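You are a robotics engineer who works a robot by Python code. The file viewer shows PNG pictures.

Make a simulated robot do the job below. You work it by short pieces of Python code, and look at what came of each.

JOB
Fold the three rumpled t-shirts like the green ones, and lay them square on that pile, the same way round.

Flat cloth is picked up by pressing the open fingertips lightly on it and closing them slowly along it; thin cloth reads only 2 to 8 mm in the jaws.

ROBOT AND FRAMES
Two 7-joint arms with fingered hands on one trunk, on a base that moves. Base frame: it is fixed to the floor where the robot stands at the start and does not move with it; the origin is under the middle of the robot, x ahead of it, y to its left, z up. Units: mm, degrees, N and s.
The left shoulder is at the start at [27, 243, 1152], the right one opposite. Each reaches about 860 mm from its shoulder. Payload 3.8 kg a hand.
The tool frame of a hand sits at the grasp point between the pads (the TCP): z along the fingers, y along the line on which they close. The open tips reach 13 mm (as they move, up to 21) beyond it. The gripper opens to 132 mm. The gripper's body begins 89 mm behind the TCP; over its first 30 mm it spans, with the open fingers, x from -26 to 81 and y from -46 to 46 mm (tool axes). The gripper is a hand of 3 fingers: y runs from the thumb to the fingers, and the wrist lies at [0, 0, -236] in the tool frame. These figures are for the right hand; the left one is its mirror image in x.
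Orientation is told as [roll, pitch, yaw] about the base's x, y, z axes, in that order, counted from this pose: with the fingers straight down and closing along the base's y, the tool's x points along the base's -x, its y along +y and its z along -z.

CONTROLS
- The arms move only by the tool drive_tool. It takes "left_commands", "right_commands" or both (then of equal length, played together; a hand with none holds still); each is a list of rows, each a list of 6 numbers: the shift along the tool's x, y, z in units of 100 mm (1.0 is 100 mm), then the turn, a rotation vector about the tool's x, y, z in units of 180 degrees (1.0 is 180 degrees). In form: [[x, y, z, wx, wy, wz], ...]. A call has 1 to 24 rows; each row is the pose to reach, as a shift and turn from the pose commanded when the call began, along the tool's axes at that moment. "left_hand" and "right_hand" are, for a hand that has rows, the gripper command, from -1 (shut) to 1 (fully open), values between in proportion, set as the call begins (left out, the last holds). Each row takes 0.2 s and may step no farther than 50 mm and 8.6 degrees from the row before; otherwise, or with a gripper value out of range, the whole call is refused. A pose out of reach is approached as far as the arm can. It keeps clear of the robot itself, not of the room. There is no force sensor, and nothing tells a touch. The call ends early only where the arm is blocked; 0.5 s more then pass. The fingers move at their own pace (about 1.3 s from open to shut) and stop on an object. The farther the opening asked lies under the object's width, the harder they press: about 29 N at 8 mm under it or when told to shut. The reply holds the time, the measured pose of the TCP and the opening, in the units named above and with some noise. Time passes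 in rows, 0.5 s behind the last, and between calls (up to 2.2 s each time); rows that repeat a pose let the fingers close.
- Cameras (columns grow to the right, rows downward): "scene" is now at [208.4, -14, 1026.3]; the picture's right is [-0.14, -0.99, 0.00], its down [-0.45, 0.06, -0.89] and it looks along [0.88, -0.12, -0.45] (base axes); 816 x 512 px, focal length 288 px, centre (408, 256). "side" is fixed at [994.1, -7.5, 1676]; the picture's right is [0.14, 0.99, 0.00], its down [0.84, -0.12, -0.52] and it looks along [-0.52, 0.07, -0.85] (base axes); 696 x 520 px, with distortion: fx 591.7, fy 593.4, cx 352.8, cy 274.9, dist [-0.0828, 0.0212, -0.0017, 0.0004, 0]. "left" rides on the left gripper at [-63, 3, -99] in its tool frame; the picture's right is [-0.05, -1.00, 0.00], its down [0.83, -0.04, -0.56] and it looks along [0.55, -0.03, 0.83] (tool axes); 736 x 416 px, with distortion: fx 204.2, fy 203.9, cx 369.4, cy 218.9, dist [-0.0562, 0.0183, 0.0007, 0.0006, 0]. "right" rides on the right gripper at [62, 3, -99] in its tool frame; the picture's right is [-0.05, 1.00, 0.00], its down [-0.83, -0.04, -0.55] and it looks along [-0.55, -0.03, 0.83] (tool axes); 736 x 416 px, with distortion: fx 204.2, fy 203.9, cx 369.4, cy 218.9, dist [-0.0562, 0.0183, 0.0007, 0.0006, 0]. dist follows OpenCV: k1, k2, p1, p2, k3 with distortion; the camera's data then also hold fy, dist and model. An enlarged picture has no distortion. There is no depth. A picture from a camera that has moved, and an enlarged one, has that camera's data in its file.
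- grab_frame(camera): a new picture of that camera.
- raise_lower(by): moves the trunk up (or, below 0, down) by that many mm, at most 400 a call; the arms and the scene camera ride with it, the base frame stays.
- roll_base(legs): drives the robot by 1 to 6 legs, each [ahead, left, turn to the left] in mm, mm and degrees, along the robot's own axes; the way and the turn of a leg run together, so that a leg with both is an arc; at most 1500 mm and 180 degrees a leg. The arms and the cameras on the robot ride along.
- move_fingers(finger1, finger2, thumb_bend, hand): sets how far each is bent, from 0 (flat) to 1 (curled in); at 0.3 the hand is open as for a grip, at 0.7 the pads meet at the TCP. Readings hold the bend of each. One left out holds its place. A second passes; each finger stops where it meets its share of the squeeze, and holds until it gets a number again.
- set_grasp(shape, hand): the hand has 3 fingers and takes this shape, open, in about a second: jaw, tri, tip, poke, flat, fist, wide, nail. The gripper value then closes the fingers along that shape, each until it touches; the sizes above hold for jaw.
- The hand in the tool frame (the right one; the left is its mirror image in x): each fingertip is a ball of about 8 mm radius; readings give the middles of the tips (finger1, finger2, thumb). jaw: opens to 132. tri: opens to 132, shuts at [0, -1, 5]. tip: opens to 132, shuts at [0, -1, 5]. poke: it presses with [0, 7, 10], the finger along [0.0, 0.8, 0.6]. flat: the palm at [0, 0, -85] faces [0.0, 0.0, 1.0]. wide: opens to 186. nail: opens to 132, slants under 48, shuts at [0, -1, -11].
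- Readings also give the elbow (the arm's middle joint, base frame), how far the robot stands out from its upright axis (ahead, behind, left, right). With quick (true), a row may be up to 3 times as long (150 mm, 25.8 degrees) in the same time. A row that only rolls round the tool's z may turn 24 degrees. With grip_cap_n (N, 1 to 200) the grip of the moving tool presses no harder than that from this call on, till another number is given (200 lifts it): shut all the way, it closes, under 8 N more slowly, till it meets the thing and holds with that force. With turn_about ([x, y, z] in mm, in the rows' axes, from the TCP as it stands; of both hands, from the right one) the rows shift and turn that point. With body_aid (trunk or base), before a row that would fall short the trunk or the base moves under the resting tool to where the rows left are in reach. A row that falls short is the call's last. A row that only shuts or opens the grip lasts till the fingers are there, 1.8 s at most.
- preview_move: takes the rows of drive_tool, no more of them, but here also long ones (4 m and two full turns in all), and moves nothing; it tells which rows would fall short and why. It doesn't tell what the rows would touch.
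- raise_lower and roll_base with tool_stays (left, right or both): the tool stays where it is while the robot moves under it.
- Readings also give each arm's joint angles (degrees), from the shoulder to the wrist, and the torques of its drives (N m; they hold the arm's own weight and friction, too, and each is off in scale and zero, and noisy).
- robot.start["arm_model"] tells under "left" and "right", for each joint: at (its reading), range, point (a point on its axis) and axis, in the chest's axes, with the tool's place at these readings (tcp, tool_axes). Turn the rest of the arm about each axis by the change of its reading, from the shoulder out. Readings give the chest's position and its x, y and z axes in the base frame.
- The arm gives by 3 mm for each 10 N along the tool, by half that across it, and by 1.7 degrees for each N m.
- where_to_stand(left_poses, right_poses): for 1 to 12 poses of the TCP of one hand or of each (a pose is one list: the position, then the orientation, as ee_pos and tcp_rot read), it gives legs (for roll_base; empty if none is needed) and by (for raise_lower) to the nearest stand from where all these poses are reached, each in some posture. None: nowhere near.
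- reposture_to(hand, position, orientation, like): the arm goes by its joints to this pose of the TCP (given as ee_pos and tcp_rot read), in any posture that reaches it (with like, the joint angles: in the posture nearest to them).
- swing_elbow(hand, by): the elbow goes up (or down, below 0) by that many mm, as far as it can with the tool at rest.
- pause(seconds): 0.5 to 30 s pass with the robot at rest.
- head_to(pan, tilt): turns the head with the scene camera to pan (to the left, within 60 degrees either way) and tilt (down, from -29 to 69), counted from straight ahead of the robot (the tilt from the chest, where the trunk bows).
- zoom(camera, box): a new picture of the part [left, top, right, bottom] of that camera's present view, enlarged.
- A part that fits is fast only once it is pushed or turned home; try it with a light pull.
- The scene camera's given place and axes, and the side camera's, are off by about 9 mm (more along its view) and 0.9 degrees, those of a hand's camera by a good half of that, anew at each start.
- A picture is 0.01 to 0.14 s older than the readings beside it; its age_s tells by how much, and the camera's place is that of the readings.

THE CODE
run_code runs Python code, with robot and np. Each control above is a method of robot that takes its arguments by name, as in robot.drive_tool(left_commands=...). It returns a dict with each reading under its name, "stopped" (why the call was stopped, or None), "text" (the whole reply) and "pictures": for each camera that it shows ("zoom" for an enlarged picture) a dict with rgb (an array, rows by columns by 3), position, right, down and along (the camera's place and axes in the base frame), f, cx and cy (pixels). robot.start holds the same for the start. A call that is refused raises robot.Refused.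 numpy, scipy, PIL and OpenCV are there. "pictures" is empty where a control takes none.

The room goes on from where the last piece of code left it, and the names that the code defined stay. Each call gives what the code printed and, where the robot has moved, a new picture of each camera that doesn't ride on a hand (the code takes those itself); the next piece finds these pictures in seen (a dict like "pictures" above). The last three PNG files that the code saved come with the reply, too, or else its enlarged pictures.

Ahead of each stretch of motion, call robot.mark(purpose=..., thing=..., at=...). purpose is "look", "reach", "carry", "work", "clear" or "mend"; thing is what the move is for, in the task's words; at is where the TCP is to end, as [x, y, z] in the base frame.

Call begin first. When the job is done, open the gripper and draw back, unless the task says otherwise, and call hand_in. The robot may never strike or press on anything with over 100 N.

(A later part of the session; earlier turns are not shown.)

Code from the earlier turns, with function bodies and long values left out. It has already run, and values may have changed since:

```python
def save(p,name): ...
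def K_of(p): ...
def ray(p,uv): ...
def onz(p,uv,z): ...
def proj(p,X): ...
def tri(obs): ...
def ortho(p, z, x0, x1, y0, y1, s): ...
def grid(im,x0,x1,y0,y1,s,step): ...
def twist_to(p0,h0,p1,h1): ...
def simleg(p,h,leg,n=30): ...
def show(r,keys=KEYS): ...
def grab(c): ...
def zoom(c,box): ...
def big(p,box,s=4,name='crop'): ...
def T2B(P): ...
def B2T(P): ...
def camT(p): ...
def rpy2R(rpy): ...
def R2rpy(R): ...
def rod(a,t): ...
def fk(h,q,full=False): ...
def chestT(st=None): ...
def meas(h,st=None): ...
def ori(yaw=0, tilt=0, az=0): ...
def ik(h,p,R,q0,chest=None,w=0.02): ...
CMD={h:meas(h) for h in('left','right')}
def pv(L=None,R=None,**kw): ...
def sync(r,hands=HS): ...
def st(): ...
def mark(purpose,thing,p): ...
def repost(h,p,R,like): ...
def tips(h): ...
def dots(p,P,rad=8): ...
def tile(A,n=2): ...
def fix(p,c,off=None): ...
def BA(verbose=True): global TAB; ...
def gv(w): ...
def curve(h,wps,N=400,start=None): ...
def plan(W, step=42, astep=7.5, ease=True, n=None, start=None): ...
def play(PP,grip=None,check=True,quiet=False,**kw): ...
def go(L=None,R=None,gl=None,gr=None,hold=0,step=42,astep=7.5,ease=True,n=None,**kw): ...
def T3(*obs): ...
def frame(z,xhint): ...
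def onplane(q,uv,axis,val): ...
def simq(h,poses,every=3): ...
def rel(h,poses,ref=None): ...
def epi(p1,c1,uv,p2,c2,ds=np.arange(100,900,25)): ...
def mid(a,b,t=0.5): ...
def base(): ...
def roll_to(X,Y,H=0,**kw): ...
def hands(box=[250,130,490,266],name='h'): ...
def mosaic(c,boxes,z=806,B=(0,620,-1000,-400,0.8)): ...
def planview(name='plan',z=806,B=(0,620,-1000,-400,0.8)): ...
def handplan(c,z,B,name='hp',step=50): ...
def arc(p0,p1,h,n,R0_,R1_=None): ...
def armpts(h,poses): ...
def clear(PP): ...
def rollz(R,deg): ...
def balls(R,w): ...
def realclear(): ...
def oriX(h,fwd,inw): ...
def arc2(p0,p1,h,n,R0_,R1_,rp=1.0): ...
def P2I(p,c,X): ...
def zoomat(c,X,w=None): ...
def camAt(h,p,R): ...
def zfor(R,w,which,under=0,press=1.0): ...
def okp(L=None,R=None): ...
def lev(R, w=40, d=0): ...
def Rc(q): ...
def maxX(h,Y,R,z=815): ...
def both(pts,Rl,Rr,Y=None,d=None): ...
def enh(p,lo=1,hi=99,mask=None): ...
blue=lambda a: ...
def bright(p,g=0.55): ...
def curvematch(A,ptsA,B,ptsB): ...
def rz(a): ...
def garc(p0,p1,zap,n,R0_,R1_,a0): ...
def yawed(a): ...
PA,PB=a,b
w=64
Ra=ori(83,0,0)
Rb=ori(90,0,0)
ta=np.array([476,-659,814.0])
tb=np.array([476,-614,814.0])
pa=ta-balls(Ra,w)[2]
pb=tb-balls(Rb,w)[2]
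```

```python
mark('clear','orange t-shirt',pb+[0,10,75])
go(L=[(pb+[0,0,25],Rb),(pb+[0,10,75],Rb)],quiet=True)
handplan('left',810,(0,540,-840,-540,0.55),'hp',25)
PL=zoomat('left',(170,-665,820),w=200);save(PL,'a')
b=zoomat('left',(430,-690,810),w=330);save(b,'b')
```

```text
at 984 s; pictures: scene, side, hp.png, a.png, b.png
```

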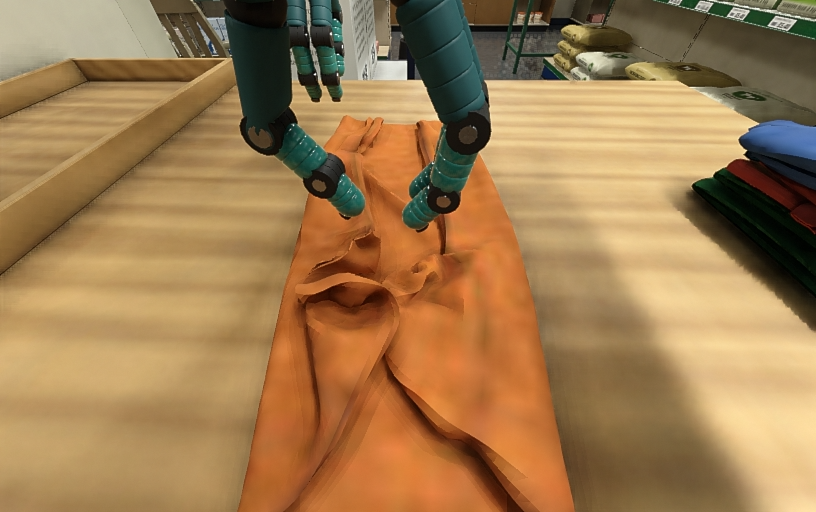

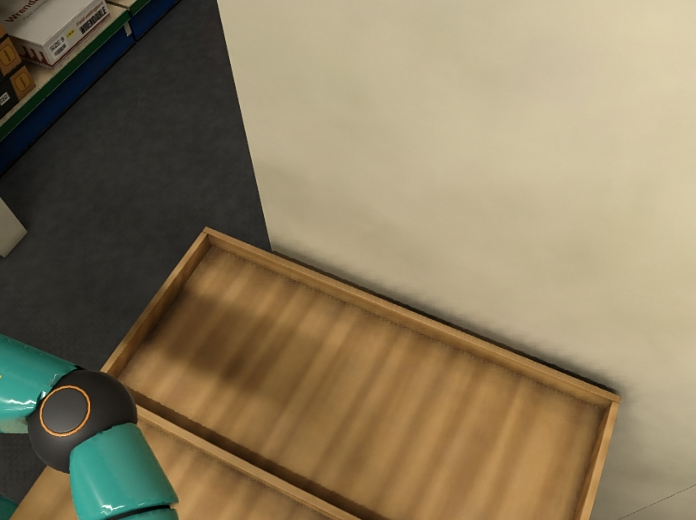

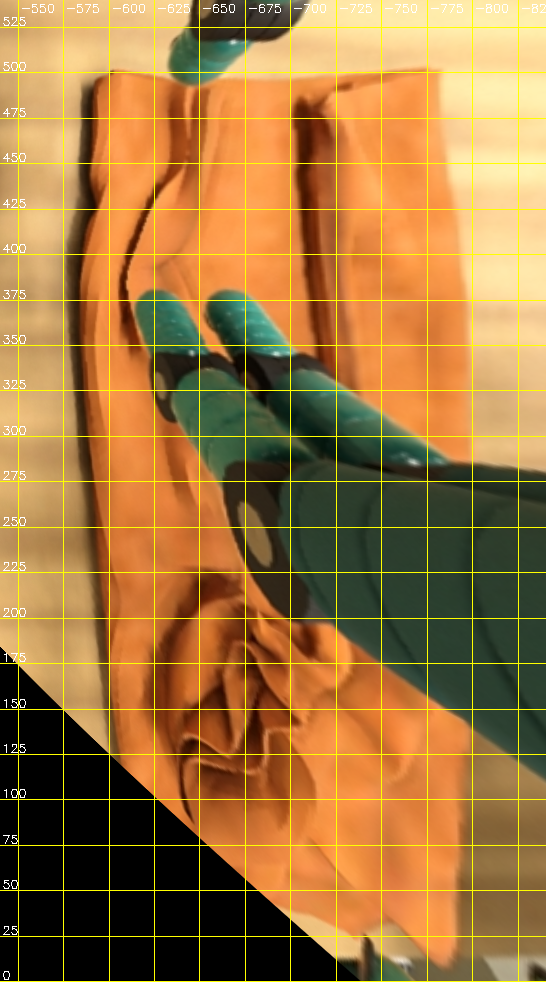

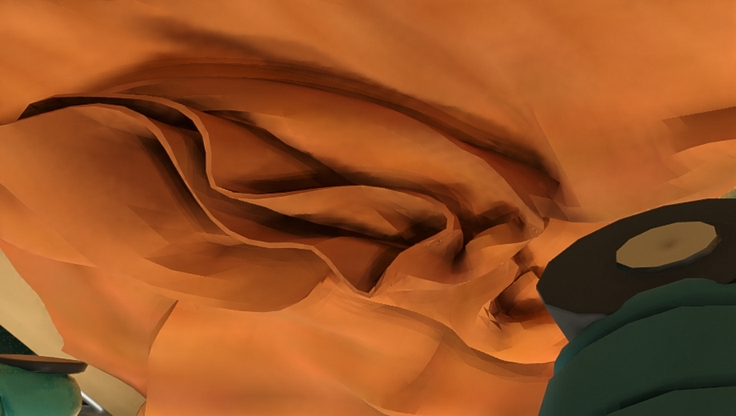

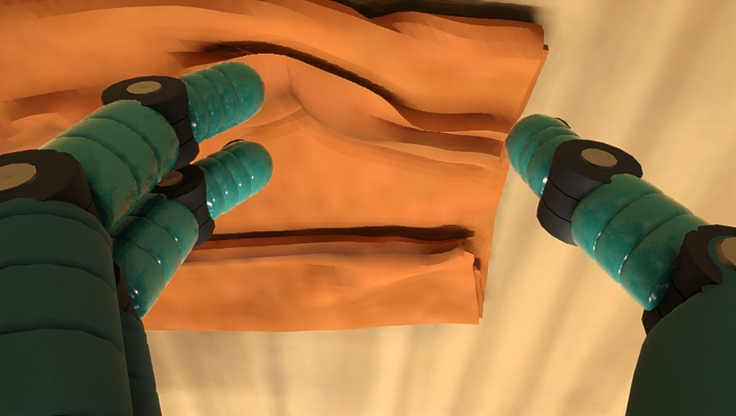

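```python
PS=zoomat('scene',(135,-650,820),w=230);save(bright(PS,0.8),'a')
PR=zoomat('right',(170,-650,825),w=170);save(bright(PR,0.8),'b')
PL=zoomat('left',(160,-650,825),w=140);save(bright(PL,0.8),'c')
```

```text
at 984 s; pictures: a.png, b.png, c.png
```

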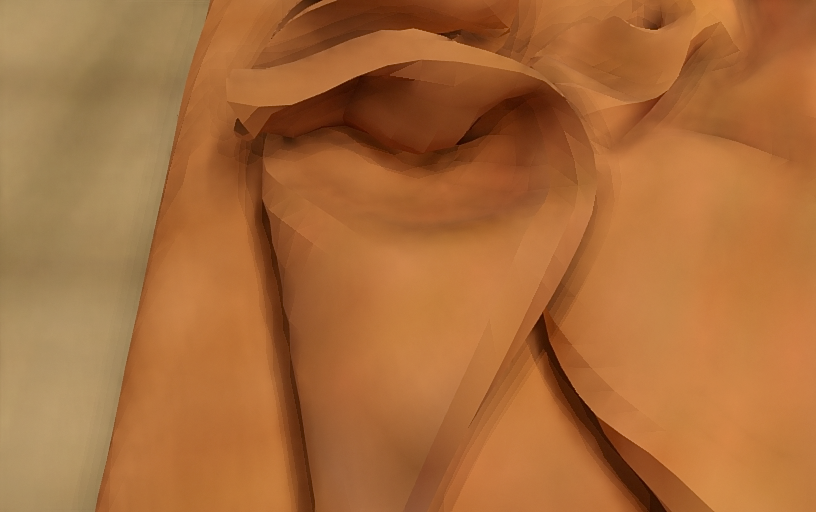

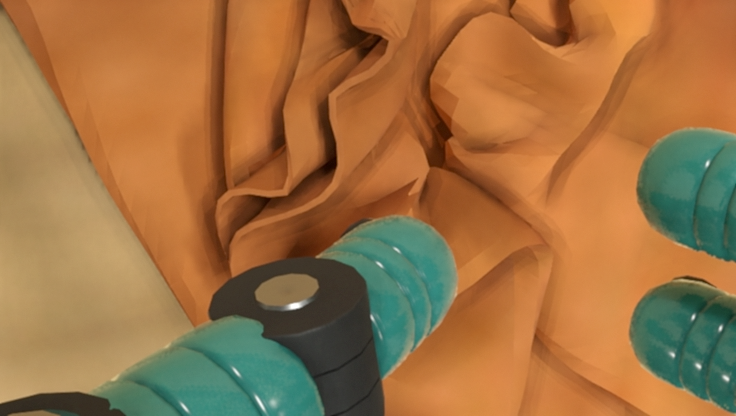

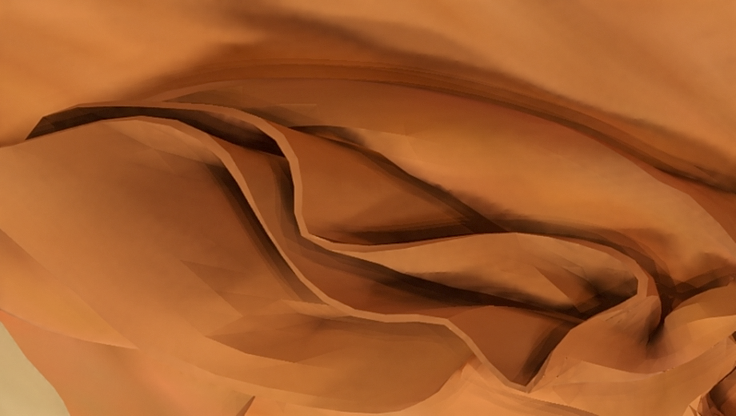

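```python
print('corner',T3((PS,'scene',(228,85)),(PR,'right',(224,222)),(PL,'left',(22,142))))
print('corner RL',T3((PR,'right',(224,222)),(PL,'left',(22,142))))
print('far ply bend1',T3((PR,'right',(287,193)),(PL,'left',(285,145))))
print('far ply bend2',T3((PR,'right',(285,108)),(PL,'left',(305,235))))
print('near ply bend1',T3((PR,'right',(330,190)),(PL,'left',(228,160))))
print('near ply bend2',T3((PR,'right',(331,95)),(PL,'left',(345,310))))
print('near ply bend3',T3((PR,'right',(388,42)),(PL,'left',(525,387))))
for uv in [(230,70),(410,30),(550,85),(595,170),(545,310),(420,500),(262,200),(315,500)]:
    print(uv,[np.round(onz(fix(PS,'scene'),uv,z)) for z in (815,830,845)])
```

```text
corner (array([ 169.1, -620.3,  843.4]), [56.8, 64.8, 92.5])
corner RL (array([ 185.2, -623.5,  858.2]), [31.7, 74.5])
far ply bend1 (array([ 180.7, -633.3,  835.5]), [14.5, 29.6])
far ply bend2 (array([ 201.5, -640.5,  852.8]), [25.2, 44.5])
near ply bend1 (array([ 177.8, -638.2,  838.1]), [36.8, 74.9])
near ply bend2 (array([ 203.8, -650.4,  857.5]), [18.5, 29.9])
near ply bend3 (array([ 211.8, -665.4,  853.6]), [9.5, 12.8])
(230, 70) [array([ 183., -601.,  815.]), array([ 172., -609.,  830.]), array([ 161., -616.,  845.])]
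(410, 30) [array([ 195., -641.,  815.]), array([ 183., -645.,  830.]), array([ 171., -649.,  845.])]
(550, 85) [array([ 179., -675.,  815.]), array([ 168., -676.,  830.]), array([ 157., -678.,  845.])]
(595, 170) [array([ 157., -685.,  815.]), array([ 148., -686.,  830.]), array([ 139., -687.,  845.])]
(545, 310) [array([ 126., -677.,  815.]), array([ 120., -678.,  830.]), array([ 113., -679.,  845.])]
(420, 500) [array([  93., -657.,  815.]), array([  89., -660.,  830.]), array([  85., -663.,  845.])]
(262, 200) [array([ 150., -617.,  815.]), array([ 141., -623.,  830.]), array([ 133., -629.,  845.])]
(315, 500) [array([  93., -640.,  815.]), array([  89., -644.,  830.]), array([  85., -648.,  845.])]
at 984 s; pictures: none, as the robot has not moved
```

```python
print('SR',T3((PS,'scene',(228,85)),(PR,'right',(224,222))))
print('SL',T3((PS,'scene',(228,85)),(PL,'left',(22,142))))
for nm,P,c,uvs in (('R',PR,'right',[(224,222),(287,193),(330,190),(285,108),(331,95),(388,42),(550,250),(430,168)]),('L',PL,'left',[(22,142),(130,110),(285,145),(228,160),(305,235),(345,310),(525,387)])):
    print(nm,fix(P,c)['position'].round() if hasattr(fix(P,c)['position'],'round') else fix(P,c)['position'])
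    for uv in uvs: print(uv,[np.round(onz(fix(P,c),uv,z)).tolist() for z in (820,835,850)])
```

```text
SR (array([ 172.9, -612. ,  822.9]), [28.6, 26.9])
SL (array([ 156. , -622.5,  848.3]), [25.0, 48.8])
R [ 246. -672. 1001.]
(224, 222) [[173.0, -617.0, 820.0], [179.0, -622.0, 835.0], [185.0, -626.0, 850.0]]
(287, 193) [[177.0, -633.0, 820.0], [182.0, -636.0, 835.0], [188.0, -639.0, 850.0]]
(330, 190) [[175.0, -642.0, 820.0], [181.0, -644.0, 835.0], [187.0, -647.0, 850.0]]
(285, 108) [[195.0, -638.0, 820.0], [199.0, -641.0, 835.0], [203.0, -644.0, 850.0]]
(331, 95) [[195.0, -648.0, 820.0], [199.0, -650.0, 835.0], [204.0, -652.0, 850.0]]
(388, 42) [[203.0, -662.0, 820.0], [206.0, -663.0, 835.0], [210.0, -664.0, 850.0]]
(550, 250) [[148.0, -687.0, 820.0], [156.0, -686.0, 835.0], [164.0, -685.0, 850.0]]
(430, 168) [[175.0, -664.0, 820.0], [181.0, -665.0, 835.0], [187.0, -666.0, 850.0]]
L [ 431. -546.  990.]
(22, 142) [[105.0, -642.0, 820.0], [134.0, -633.0, 835.0], [162.0, -625.0, 850.0]]
(130, 110) [[130.0, -634.0, 820.0], [156.0, -627.0, 835.0], [183.0, -619.0, 850.0]]
(285, 145) [[152.0, -640.0, 820.0], [177.0, -632.0, 835.0], [201.0, -624.0, 850.0]]
(228, 160) [[139.0, -644.0, 820.0], [165.0, -635.0, 835.0], [191.0, -627.0, 850.0]]
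(305, 235) [[141.0, -660.0, 820.0], [167.0, -650.0, 835.0], [192.0, -640.0, 850.0]]
(345, 310) [[136.0, -677.0, 820.0], [162.0, -666.0, 835.0], [188.0, -654.0, 850.0]]
(525, 387) [[159.0, -696.0, 820.0], [183.0, -683.0, 835.0], [207.0, -670.0, 850.0]]
at 984 s; pictures: none, as the robot has not moved
```

```python
Rp=ori(100,10,-90)
print(balls(Rp,34))
pc=np.array([172,-631,842.])
pv(R=[(pc+[0,0,30],Rp),(pc,Rp),((145,-700,890),ori(100,20,90)),((120,-757,835),ori(100,48,90))])
mark('reach','orange t-shirt: left cuff corner',pc)
go(R=[((178,-650,892),mid(CMD['right'][1],Rp,0.7)),(pc+[0,2,27],Rp)],gr=34,astep=8)
print(tips('right'))
PR=zoomat('right',(172,-630,840),w=240);save(bright(PR,0.8),'b')
PS=zoomat('scene',(165,-635,845),w=260);save(bright(PS,0.8),'a')
```

```text
[[-22.5 -16.8  -2.1]
 [-26.7   6.5  -6.2]
 [ 25.6   3.8  -4.7]]
every row is in reach
left [ 433.5 -604.   889.6] err [-1.5 -0.  -3.4] z [-0. -0. -1.] w 64.3 q [ 94.  32. -76.  59. -91.  84.  46.]
right [ 171.9 -628.7  866.3] err [-0.1  0.3 -2.7] z [ 0.  -0.2 -1. ] w 34.7 q [  91.   15.  -76.   98. -100.   99.   92.]
t 987.1 base [-148.6 -689.8] 0.2 chest [-154.3 -692.8 1168.2] stopped None
[[ 149.4 -645.2  864.2]
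 [ 145.  -622.3  860.2]
 [ 196.2 -625.3  861.4]]
at 987 s; pictures: scene, side, b.png, a.png
```

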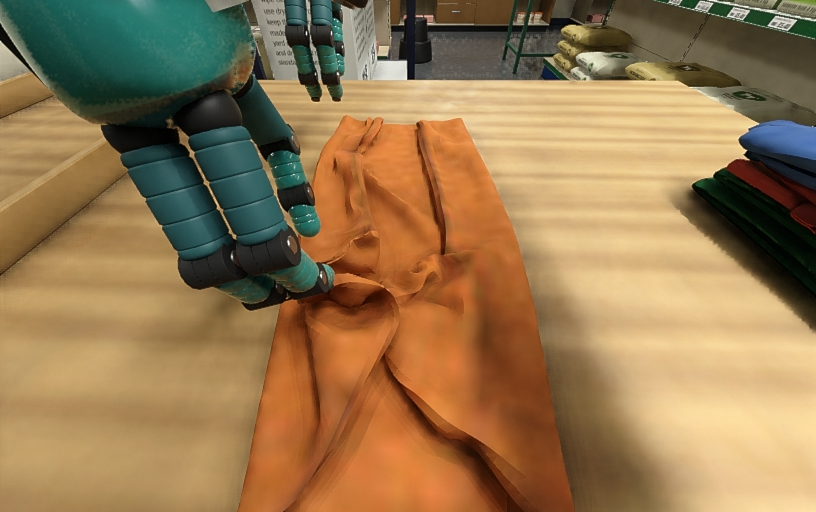

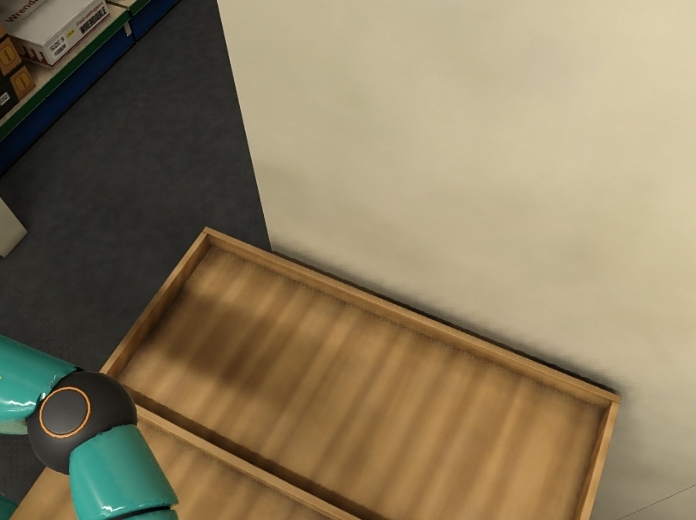

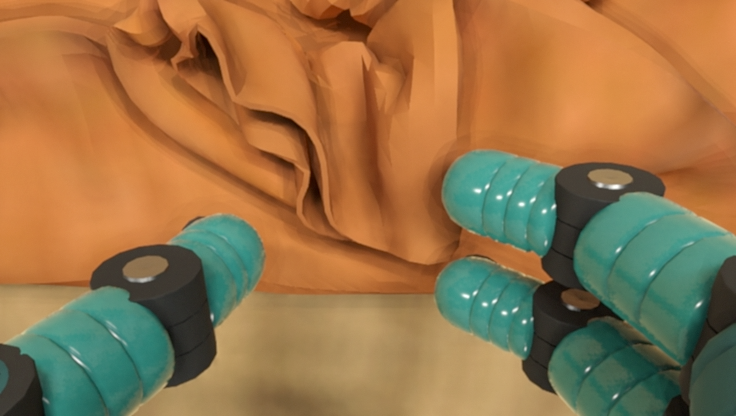

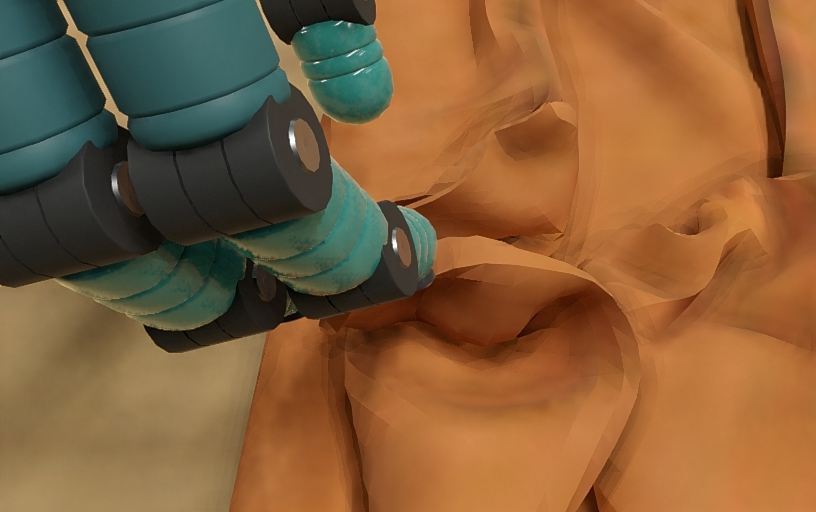

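```python
print('bend1 far',T3((PA,'right',(281,214)),(PR,'right',(309,176))))
print('bend2 far',T3((PA,'right',(283,160)),(PR,'right',(250,143))))
print('bend2 near',T3((PA,'right',(315,152)),(PR,'right',(238,103))))
print('left end far',T3((PA,'right',(236,220)),(PR,'right',(298,212))))
for uv in [(450,262),(330,235),(458,140),(440,10),(312,145)]:
    print(uv,[np.round(onz(fix(PR,'right'),uv,z)).tolist() for z in (820,835,850)])
print('shoulder band S',[T3((PS,'scene',(440,240)),(PR,'right',(455,v))) for v in (100,140,170)])
```

```text
bend1 far (array([ 186.5, -639.3,  846.3]), [3.8, 5.1])
bend2 far (array([ 200.3, -644. ,  841.6]), [4.0, 5.2])
bend2 near (array([ 202.6, -653.7,  849.6]), [6.2, 8.6])
left end far (array([ 187.9, -628.4,  845.8]), [3.9, 5.0])
(450, 262) [[144.0, -613.0, 820.0], [148.0, -618.0, 835.0], [152.0, -623.0, 850.0]]
(330, 235) [[178.0, -617.0, 820.0], [179.0, -622.0, 835.0], [180.0, -626.0, 850.0]]
(458, 140) [[149.0, -646.0, 820.0], [153.0, -648.0, 835.0], [156.0, -650.0, 850.0]]
(440, 10) [[160.0, -675.0, 820.0], [162.0, -674.0, 835.0], [165.0, -674.0, 850.0]]
(312, 145) [[186.0, -640.0, 820.0], [186.0, -643.0, 835.0], [187.0, -646.0, 850.0]]
shoulder band S [(array([ 159.1, -652.4,  859. ]), [32.7, 35.0]), (array([ 158.6, -648.7,  858.7]), [13.9, 14.5]), (array([ 158.1, -645.9,  859.2]), [0.6, 0.6])]
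at 987 s; pictures: none, as the robot has not moved
```

```python
Rp=ori(104,8,-90)
pc=np.array([168,-636,846.])
go(R=[(pc+[0,0,20],Rp),(pc,Rp)],gr=45,n=4,quiet=True);print(tips('right'))
a=zoomat('right',(168,-636,845),w=240);save(bright(a,0.8),'a')
go(R=[(pc+[0,0,-1],Rp)],gr=0,n=3,hold=3,grip_cap_n=7)
b=zoomat('right',(168,-636,845),w=240);save(bright(b,0.8),'b')
```

```text
[[ 143.3 -655.3  841.9]
 [ 137.9 -632.6  838.2]
 [ 200.4 -628.3  838.8]]
left [ 433.4 -603.9  889.5] err [-1.6  0.1 -3.5] z [-0. -0. -1.] w 64.3 q [ 94.  32. -76.  59. -91.  84.  46.]
right [ 169.6 -636.   843.9] err [ 1.6 -0.  -1.1] z [ 0.  -0.1 -1. ] w 0.2 q [  88.   17.  -78.  101. -103.   95.   88.]
t 990.4 base [-148.6 -689.8] 0.2 chest [-154.2 -692.9 1168.2] stopped None
at 990 s; pictures: scene, side, a.png, b.png
```

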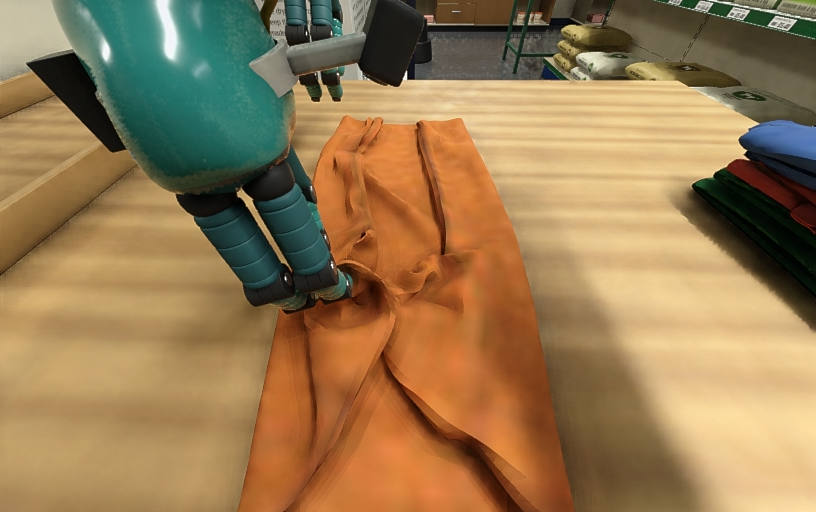

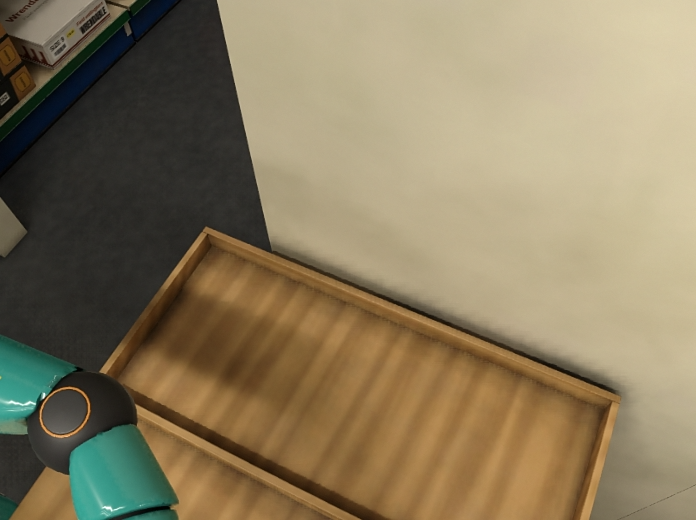

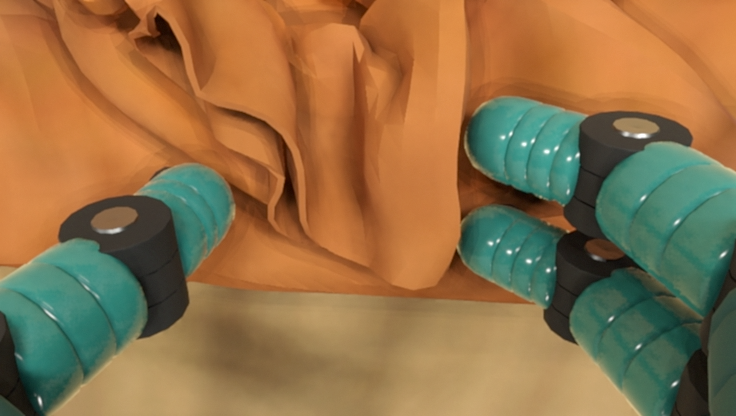

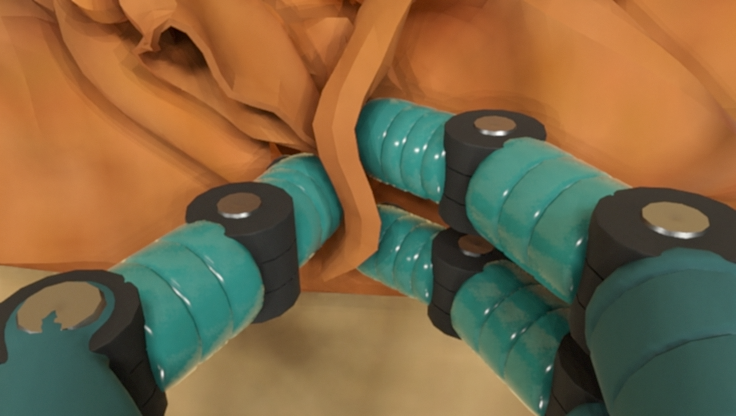

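```python
print([j['range'] for j in robot.start['arm_model']['right']['joints']] if 'joints' in robot.start['arm_model']['right'] else robot.start['arm_model']['right'].keys())
Re=ori(20,38,70)
W=[((166,-645,872),ori(92,0,0)),((152,-690,893),ori(62,14,80)),((134,-730,872),ori(36,28,75))]
pv(R=W+[((122,-752,836),Re)])
print(balls(Re,0))
```

```text
dict_keys(['at', 'range', 'point', 'axis', 'slides', 'tcp', 'tool_axes'])
every row is in reach
[[-12.8   6.6  -4.9]
 [  8.6  11.8   4.6]
 [  4.4  -4.8  -7.4]]
at 990 s; pictures: scene, side
```

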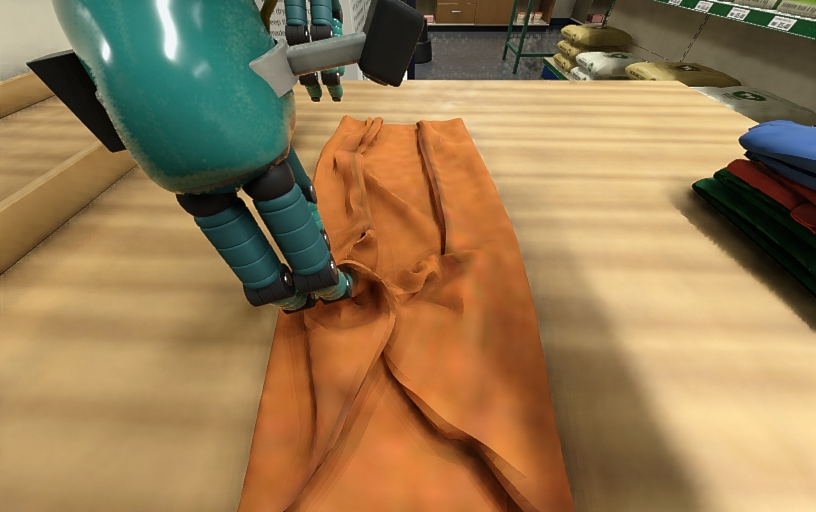

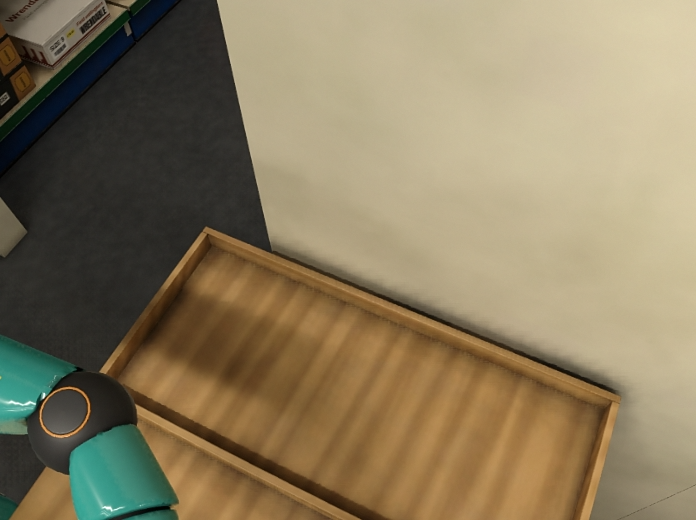

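```python
print(robot.start['arm_model']['right']['range'])
mark('work','orange t-shirt: lay the left sleeve across the back',(122,-752,836))
go(R=[((166,-645,872),ori(92,0,0)),((152,-690,890),ori(62,14,95))],step=22,astep=7,grip_cap_n=12)
a=zoomat('scene',(140,-670,840),w=420);save(bright(a,0.8),'a')
b=grab('right');save(bright(b,0.8),'b')
```

```text
[[-66.0, 170.0], [-23.0, 147.0], [-147.0, 147.0], [2.0, 144.0], [-164.0, 164.0], [-115.0, 115.0], [-172.0, 172.0]]
left [ 433.4 -604.1  889.6] err [-1.6 -0.1 -3.4] z [-0. -0. -1.] w 64.3 q [ 94.  32. -76.  59. -91.  84.  46.]
right [ 152.8 -690.6  888.1] err [ 0.8 -0.6 -1.9] z [-0.   0.2 -1. ] w 0.2 q [  74.   39.  -63.  127. -106.   86.  126.]
t 992.4 base [-148.6 -689.8] 0.2 chest [-154.3 -693.1 1168.2] stopped None
at 993 s; pictures: scene, side, a.png, b.png
```

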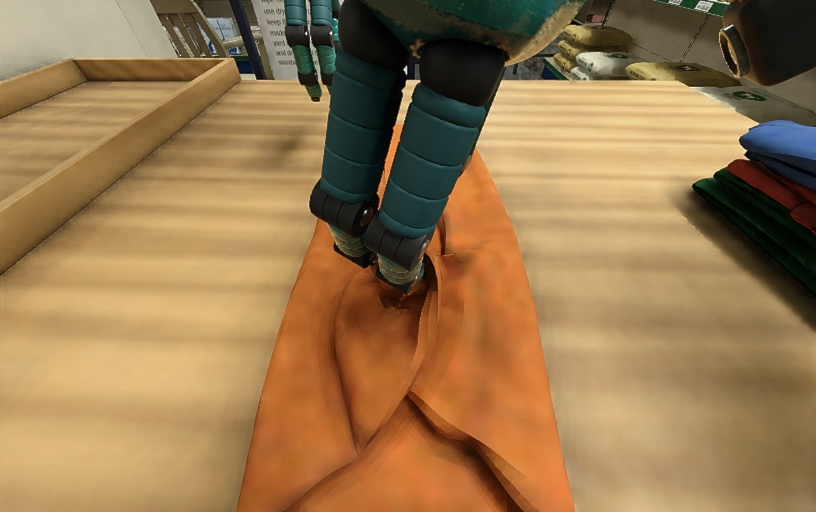

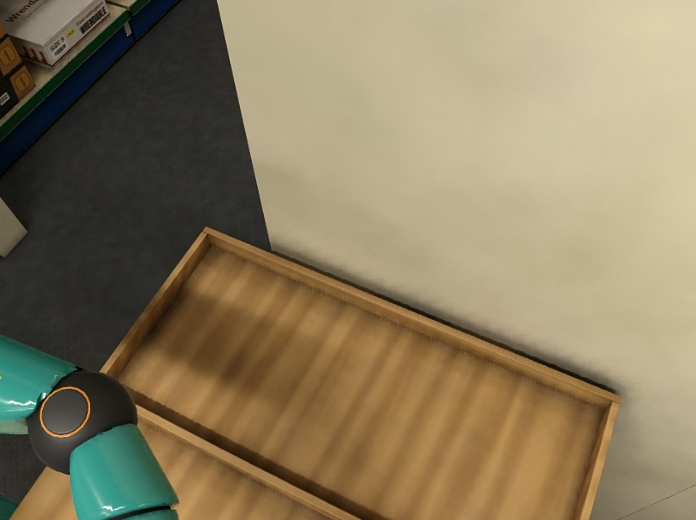

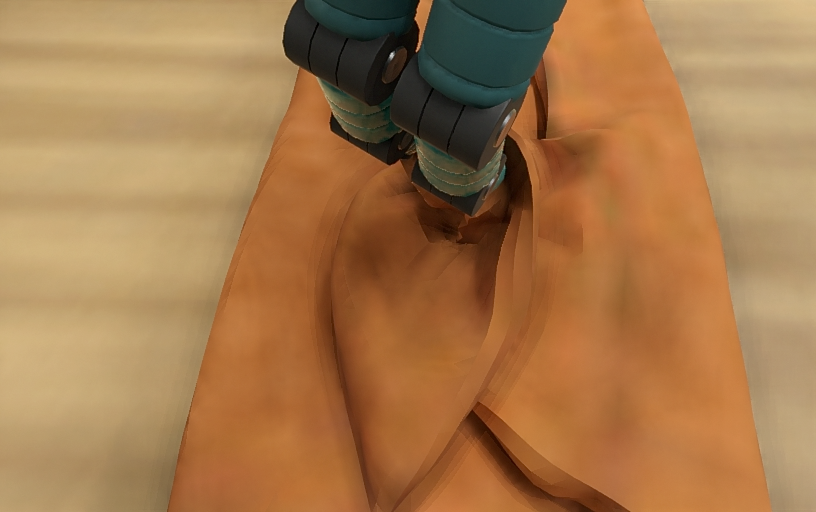

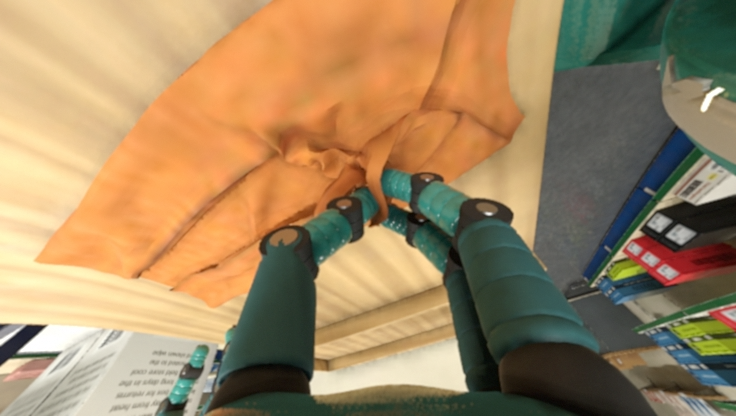

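```python
Re=ori(24,34,88)
go(R=[((140,-730,876),ori(40,25,90)),((131,-754,848),Re)],step=20,astep=7)
a=zoomat('scene',(140,-690,830),w=420);save(bright(a,0.8),'a')
b=grab('right');save(bright(b,0.8),'b')
handplan('left',810,(0,540,-840,-540,0.55),'hp',25)
```

```text
left [ 433.5 -603.8  889.4] err [-1.5  0.2 -3.6] z [-0. -0. -1.] w 64.3 q [ 94.  32. -76.  59. -91.  84.  46.]
right [ 131.5 -755.4  847. ] err [ 0.5 -1.4 -1. ] z [ 0.   0.6 -0.8] w 0.2 q [  44.   60.  -52.  138. -114.   63.  144.]
t 994.8 base [-148.5 -689.7] 0.2 chest [-154.2 -692.8 1168.2] stopped None
at 995 s; pictures: scene, side, a.png, b.png, hp.png
```

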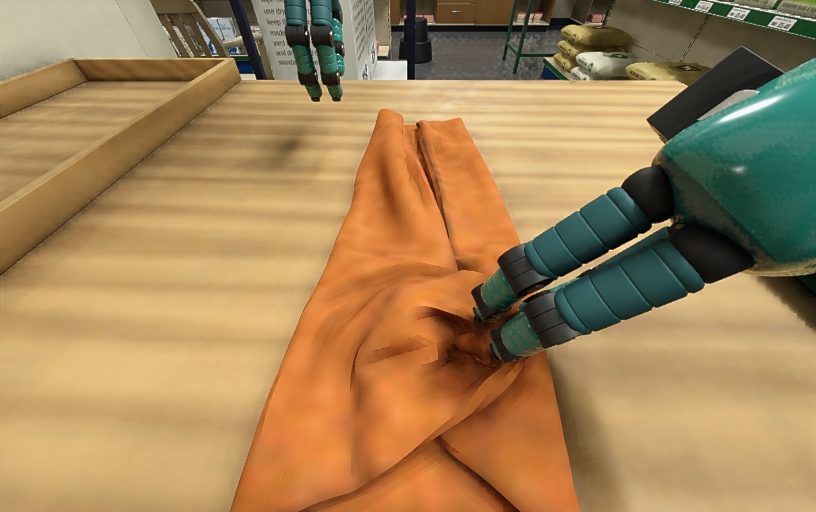

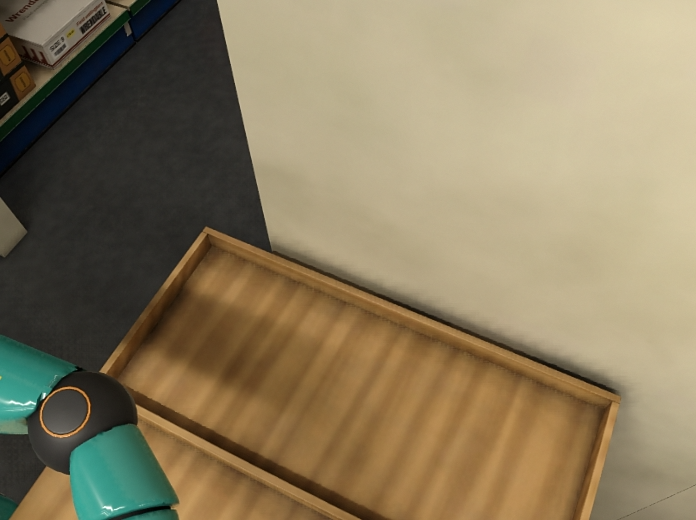

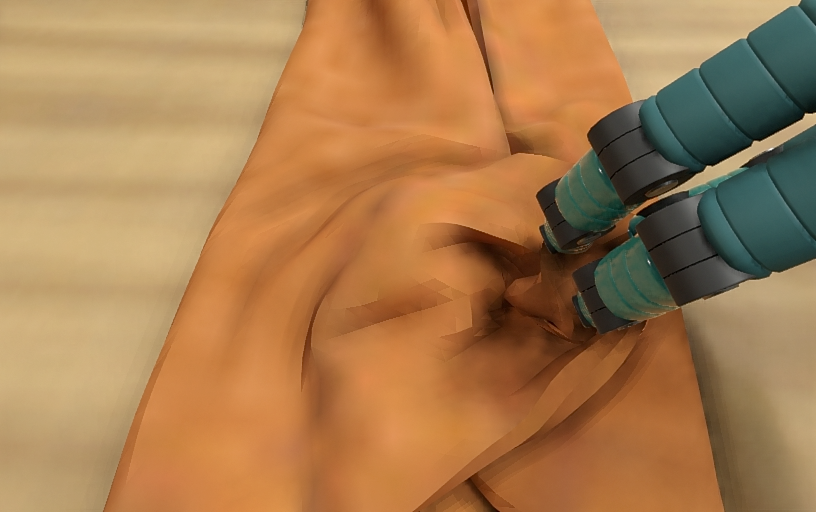

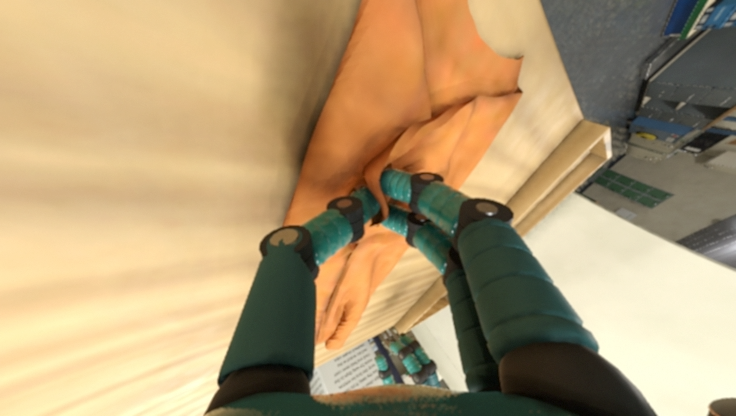

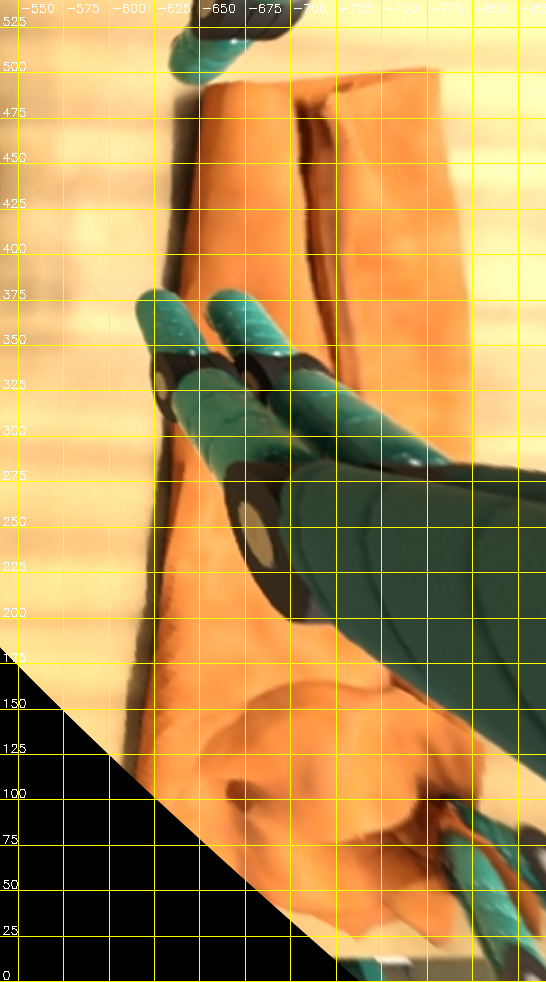

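```python
a=zoomat('left',(440,-690,815),w=300);save(bright(a,0.8),'a')
b=zoomat('scene',(400,-690,815),w=170);save(bright(b,0.8),'b')
c=zoomat('right',(150,-730,840),w=260);save(bright(c,0.8),'c')
```

```text
at 995 s; pictures: a.png, b.png, c.png
```

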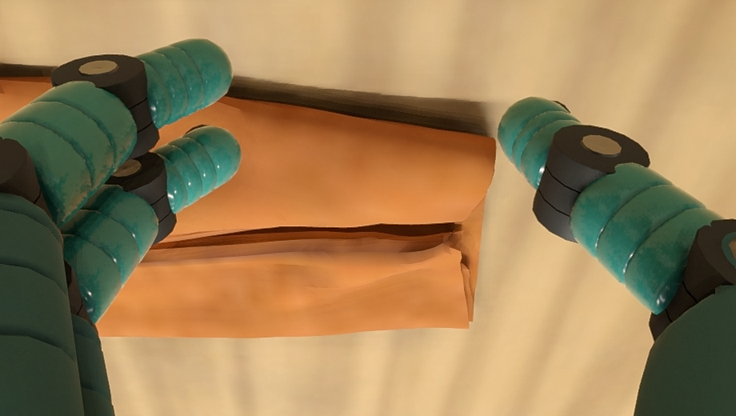

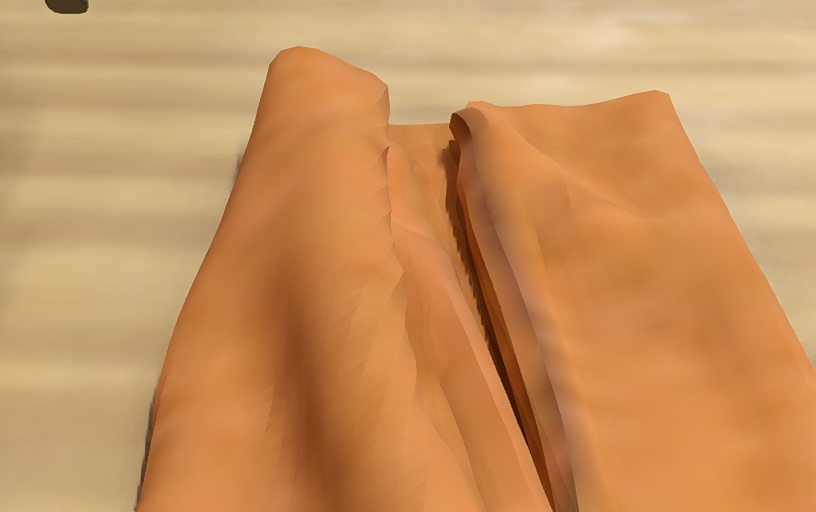

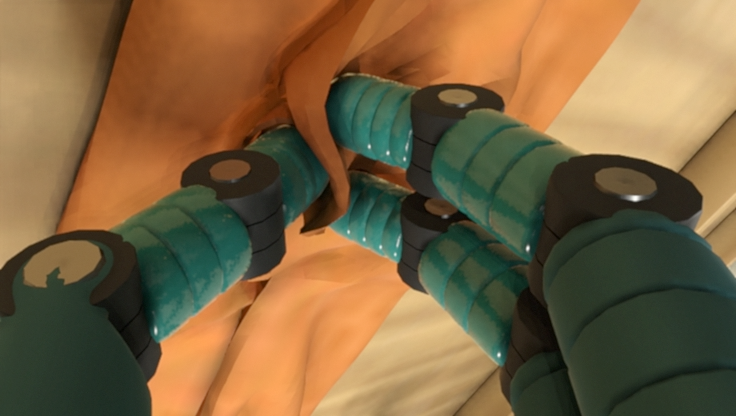

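```python
print(realclear())
```

```text
340.6209770404636
at 995 s; pictures: none, as the robot has not moved
```

```python
RL1=ori(60,8,0)
WR=[((142,-715,878),ori(42,20,85)),((152,-640,898),ori(66,8,40)),((156,-560,885),ori(80,12,0)),((156,-505,852),ori(82,18,-5))]
WL=[((435,-600,905),Rb),((436,-585,920),ori(80,2,0)),((438,-565,925),ori(70,5,0)),((440,-545,925),RL1)]
PP=plan({'left':WL,'right':WR},28,7)
clear(PP);simq('right',PP['right']);simq('left',PP['left'])
pv(L=WL,R=WR)
```

```text
arm axis distance [337, 330, 322, 315, 308, 301, 282, 262, 245, 229, 217, 212, 212, 214]
r 0 [  47.   57.  -53.  138. -114.   66.  144.] 0
r 3 [  66.   45.  -60.  135. -113.   83.  144.] 0
r 6 [  81.   31.  -68.  125. -110.   91.  138.] 0
r 9 [  92.   15.  -75.  110. -110.   94.  128.] 0
r 12 [  97.   -1.  -82.   92. -115.   92.  122.] 0
r 13 [  97.   -3.  -83.   89. -116.   92.  122.] 0
l 0 [ 94.  32. -76.  59. -90.  84.  46.] 0
l 3 [ 95.  33. -76.  60. -90.  85.  46.] 0
l 6 [ 95.  36. -76.  64. -90.  85.  40.] 0
l 9 [ 95.  40. -76.  69. -92.  84.  32.] 0
l 12 [ 94.  45. -76.  75. -94.  81.  22.] 0
l 13 [ 94.  46. -76.  76. -95.  81.  20.] 0
every row is in reach
at 995 s; pictures: scene, side
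```

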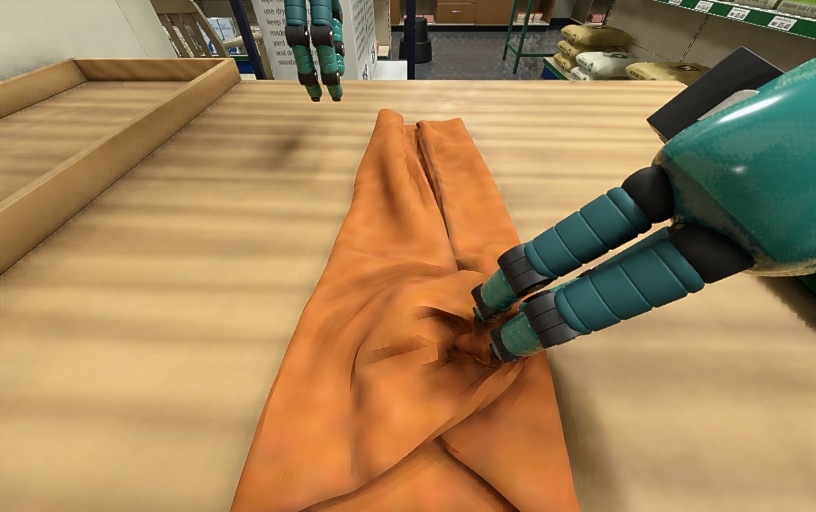

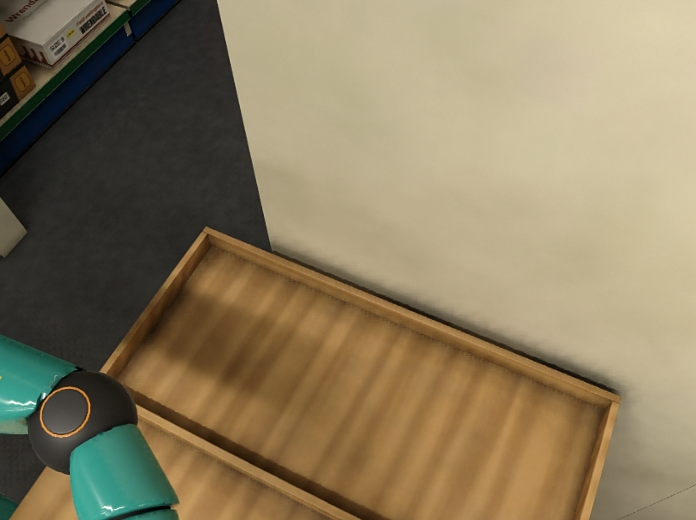

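```python
mark('mend','orange t-shirt: open the rolled left side',(156,-505,852))
go(R=WR[:3],step=26,astep=7)
print(realclear())
handplan('left',810,(0,540,-840,-440,0.55),'hp',25)
b=grab('right');save(bright(b,0.8),'b')
```

```text
left [ 433.4 -604.6  890. ] err [-1.6 -0.6 -3. ] z [-0. -0. -1.] w 64.3 q [ 94.  32. -76.  59. -91.  84.  46.]
right [ 156.2 -560.4  883.5] err [ 0.2 -0.4 -1.5] z [ 0.2 -0.  -1. ] w 0.2 q [  92.    8.  -75.  103. -114.   97.  122.]
t 997.7 base [-148.6 -689.8] 0.2 chest [-154.2 -693.1 1168.1] stopped None
183.5572815200364
at 1000 s; pictures: scene, side, hp.png, b.png
```

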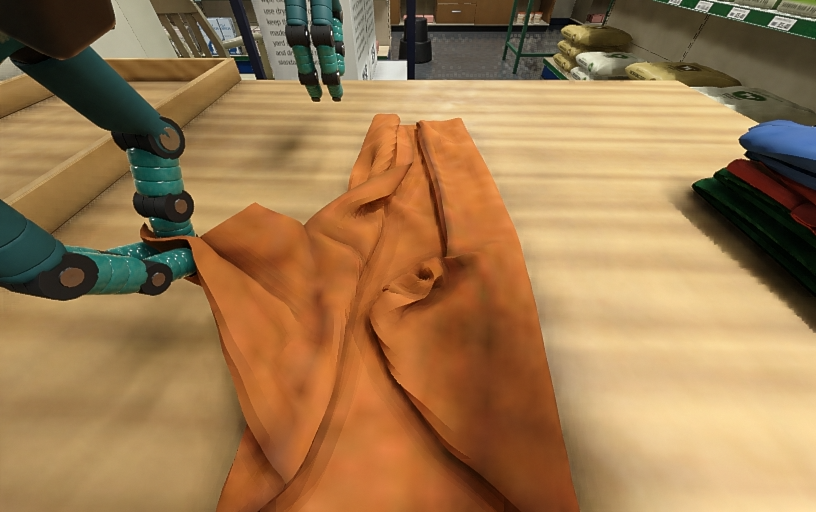

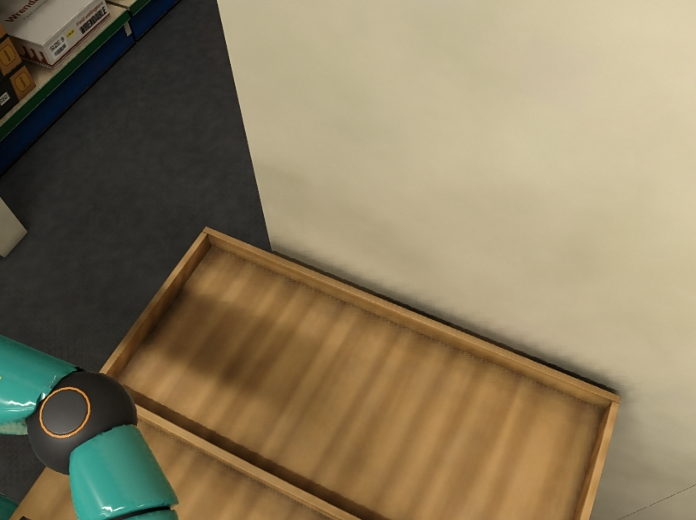

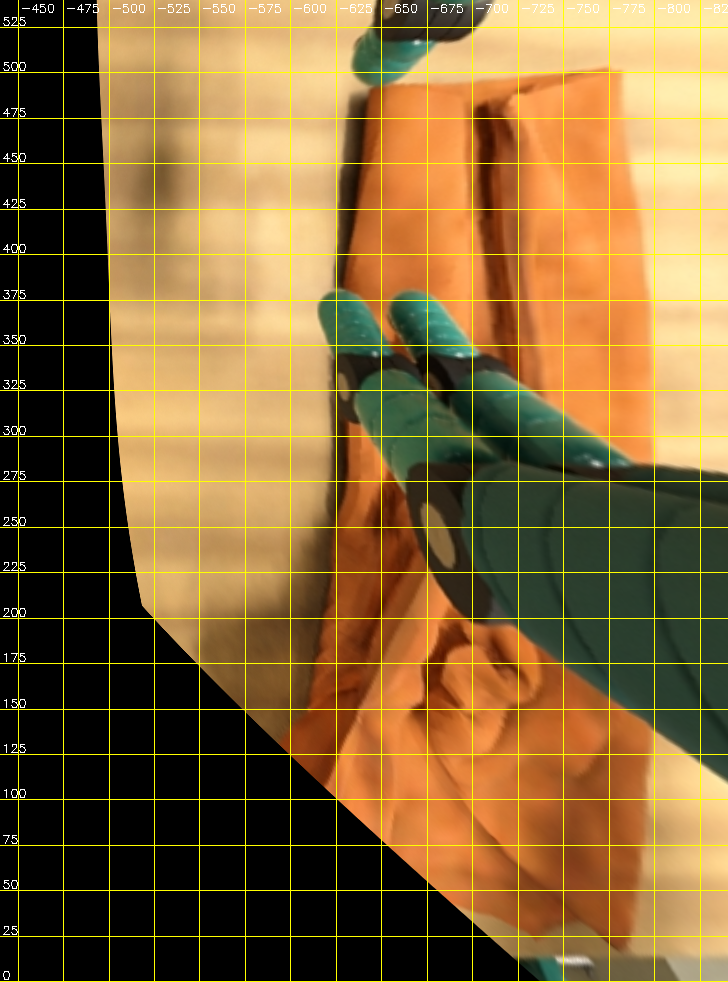

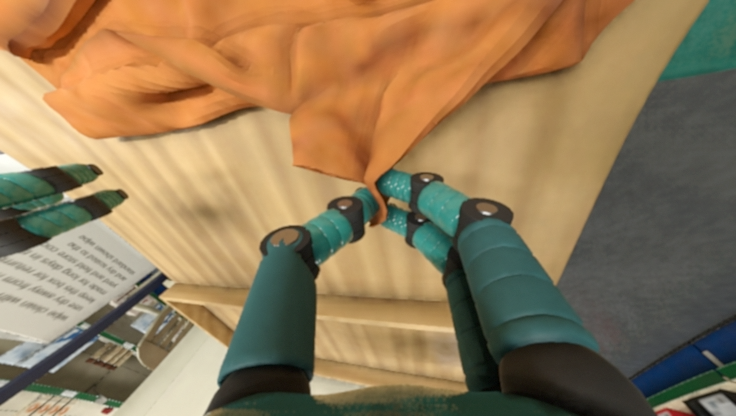

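```python
mark('mend','orange t-shirt: open the rolled left side',(150,-478,845))
go(R=[((153,-512,866),ori(81,15,0)),((150,-478,845),ori(82,18,-5))],step=22,astep=7)
print(realclear())
handplan('left',810,(0,540,-840,-440,0.55),'hp',25)
planview('plan',808,B=(0,560,-860,-420,0.6))
b=grab('right');save(bright(b,0.8),'b')
```

```text
left [ 433.4 -604.4  890. ] err [-1.6 -0.4 -3. ] z [-0. -0. -1.] w 64.3 q [ 94.  32. -76.  59. -91.  84.  46.]
right [ 152.5 -479.2  843.3] err [ 2.5 -1.2 -1.7] z [ 0.3 -0.  -0.9] w 0.2 q [  95.   -9.  -81.   82. -120.   93.  119.]
t 1002.4 base [-148.6 -689.8] 0.2 chest [-154.2 -693.  1168.1] stopped None
168.20944181026323
at 1003 s; pictures: scene, side, hp.png, plan.png, b.png
```

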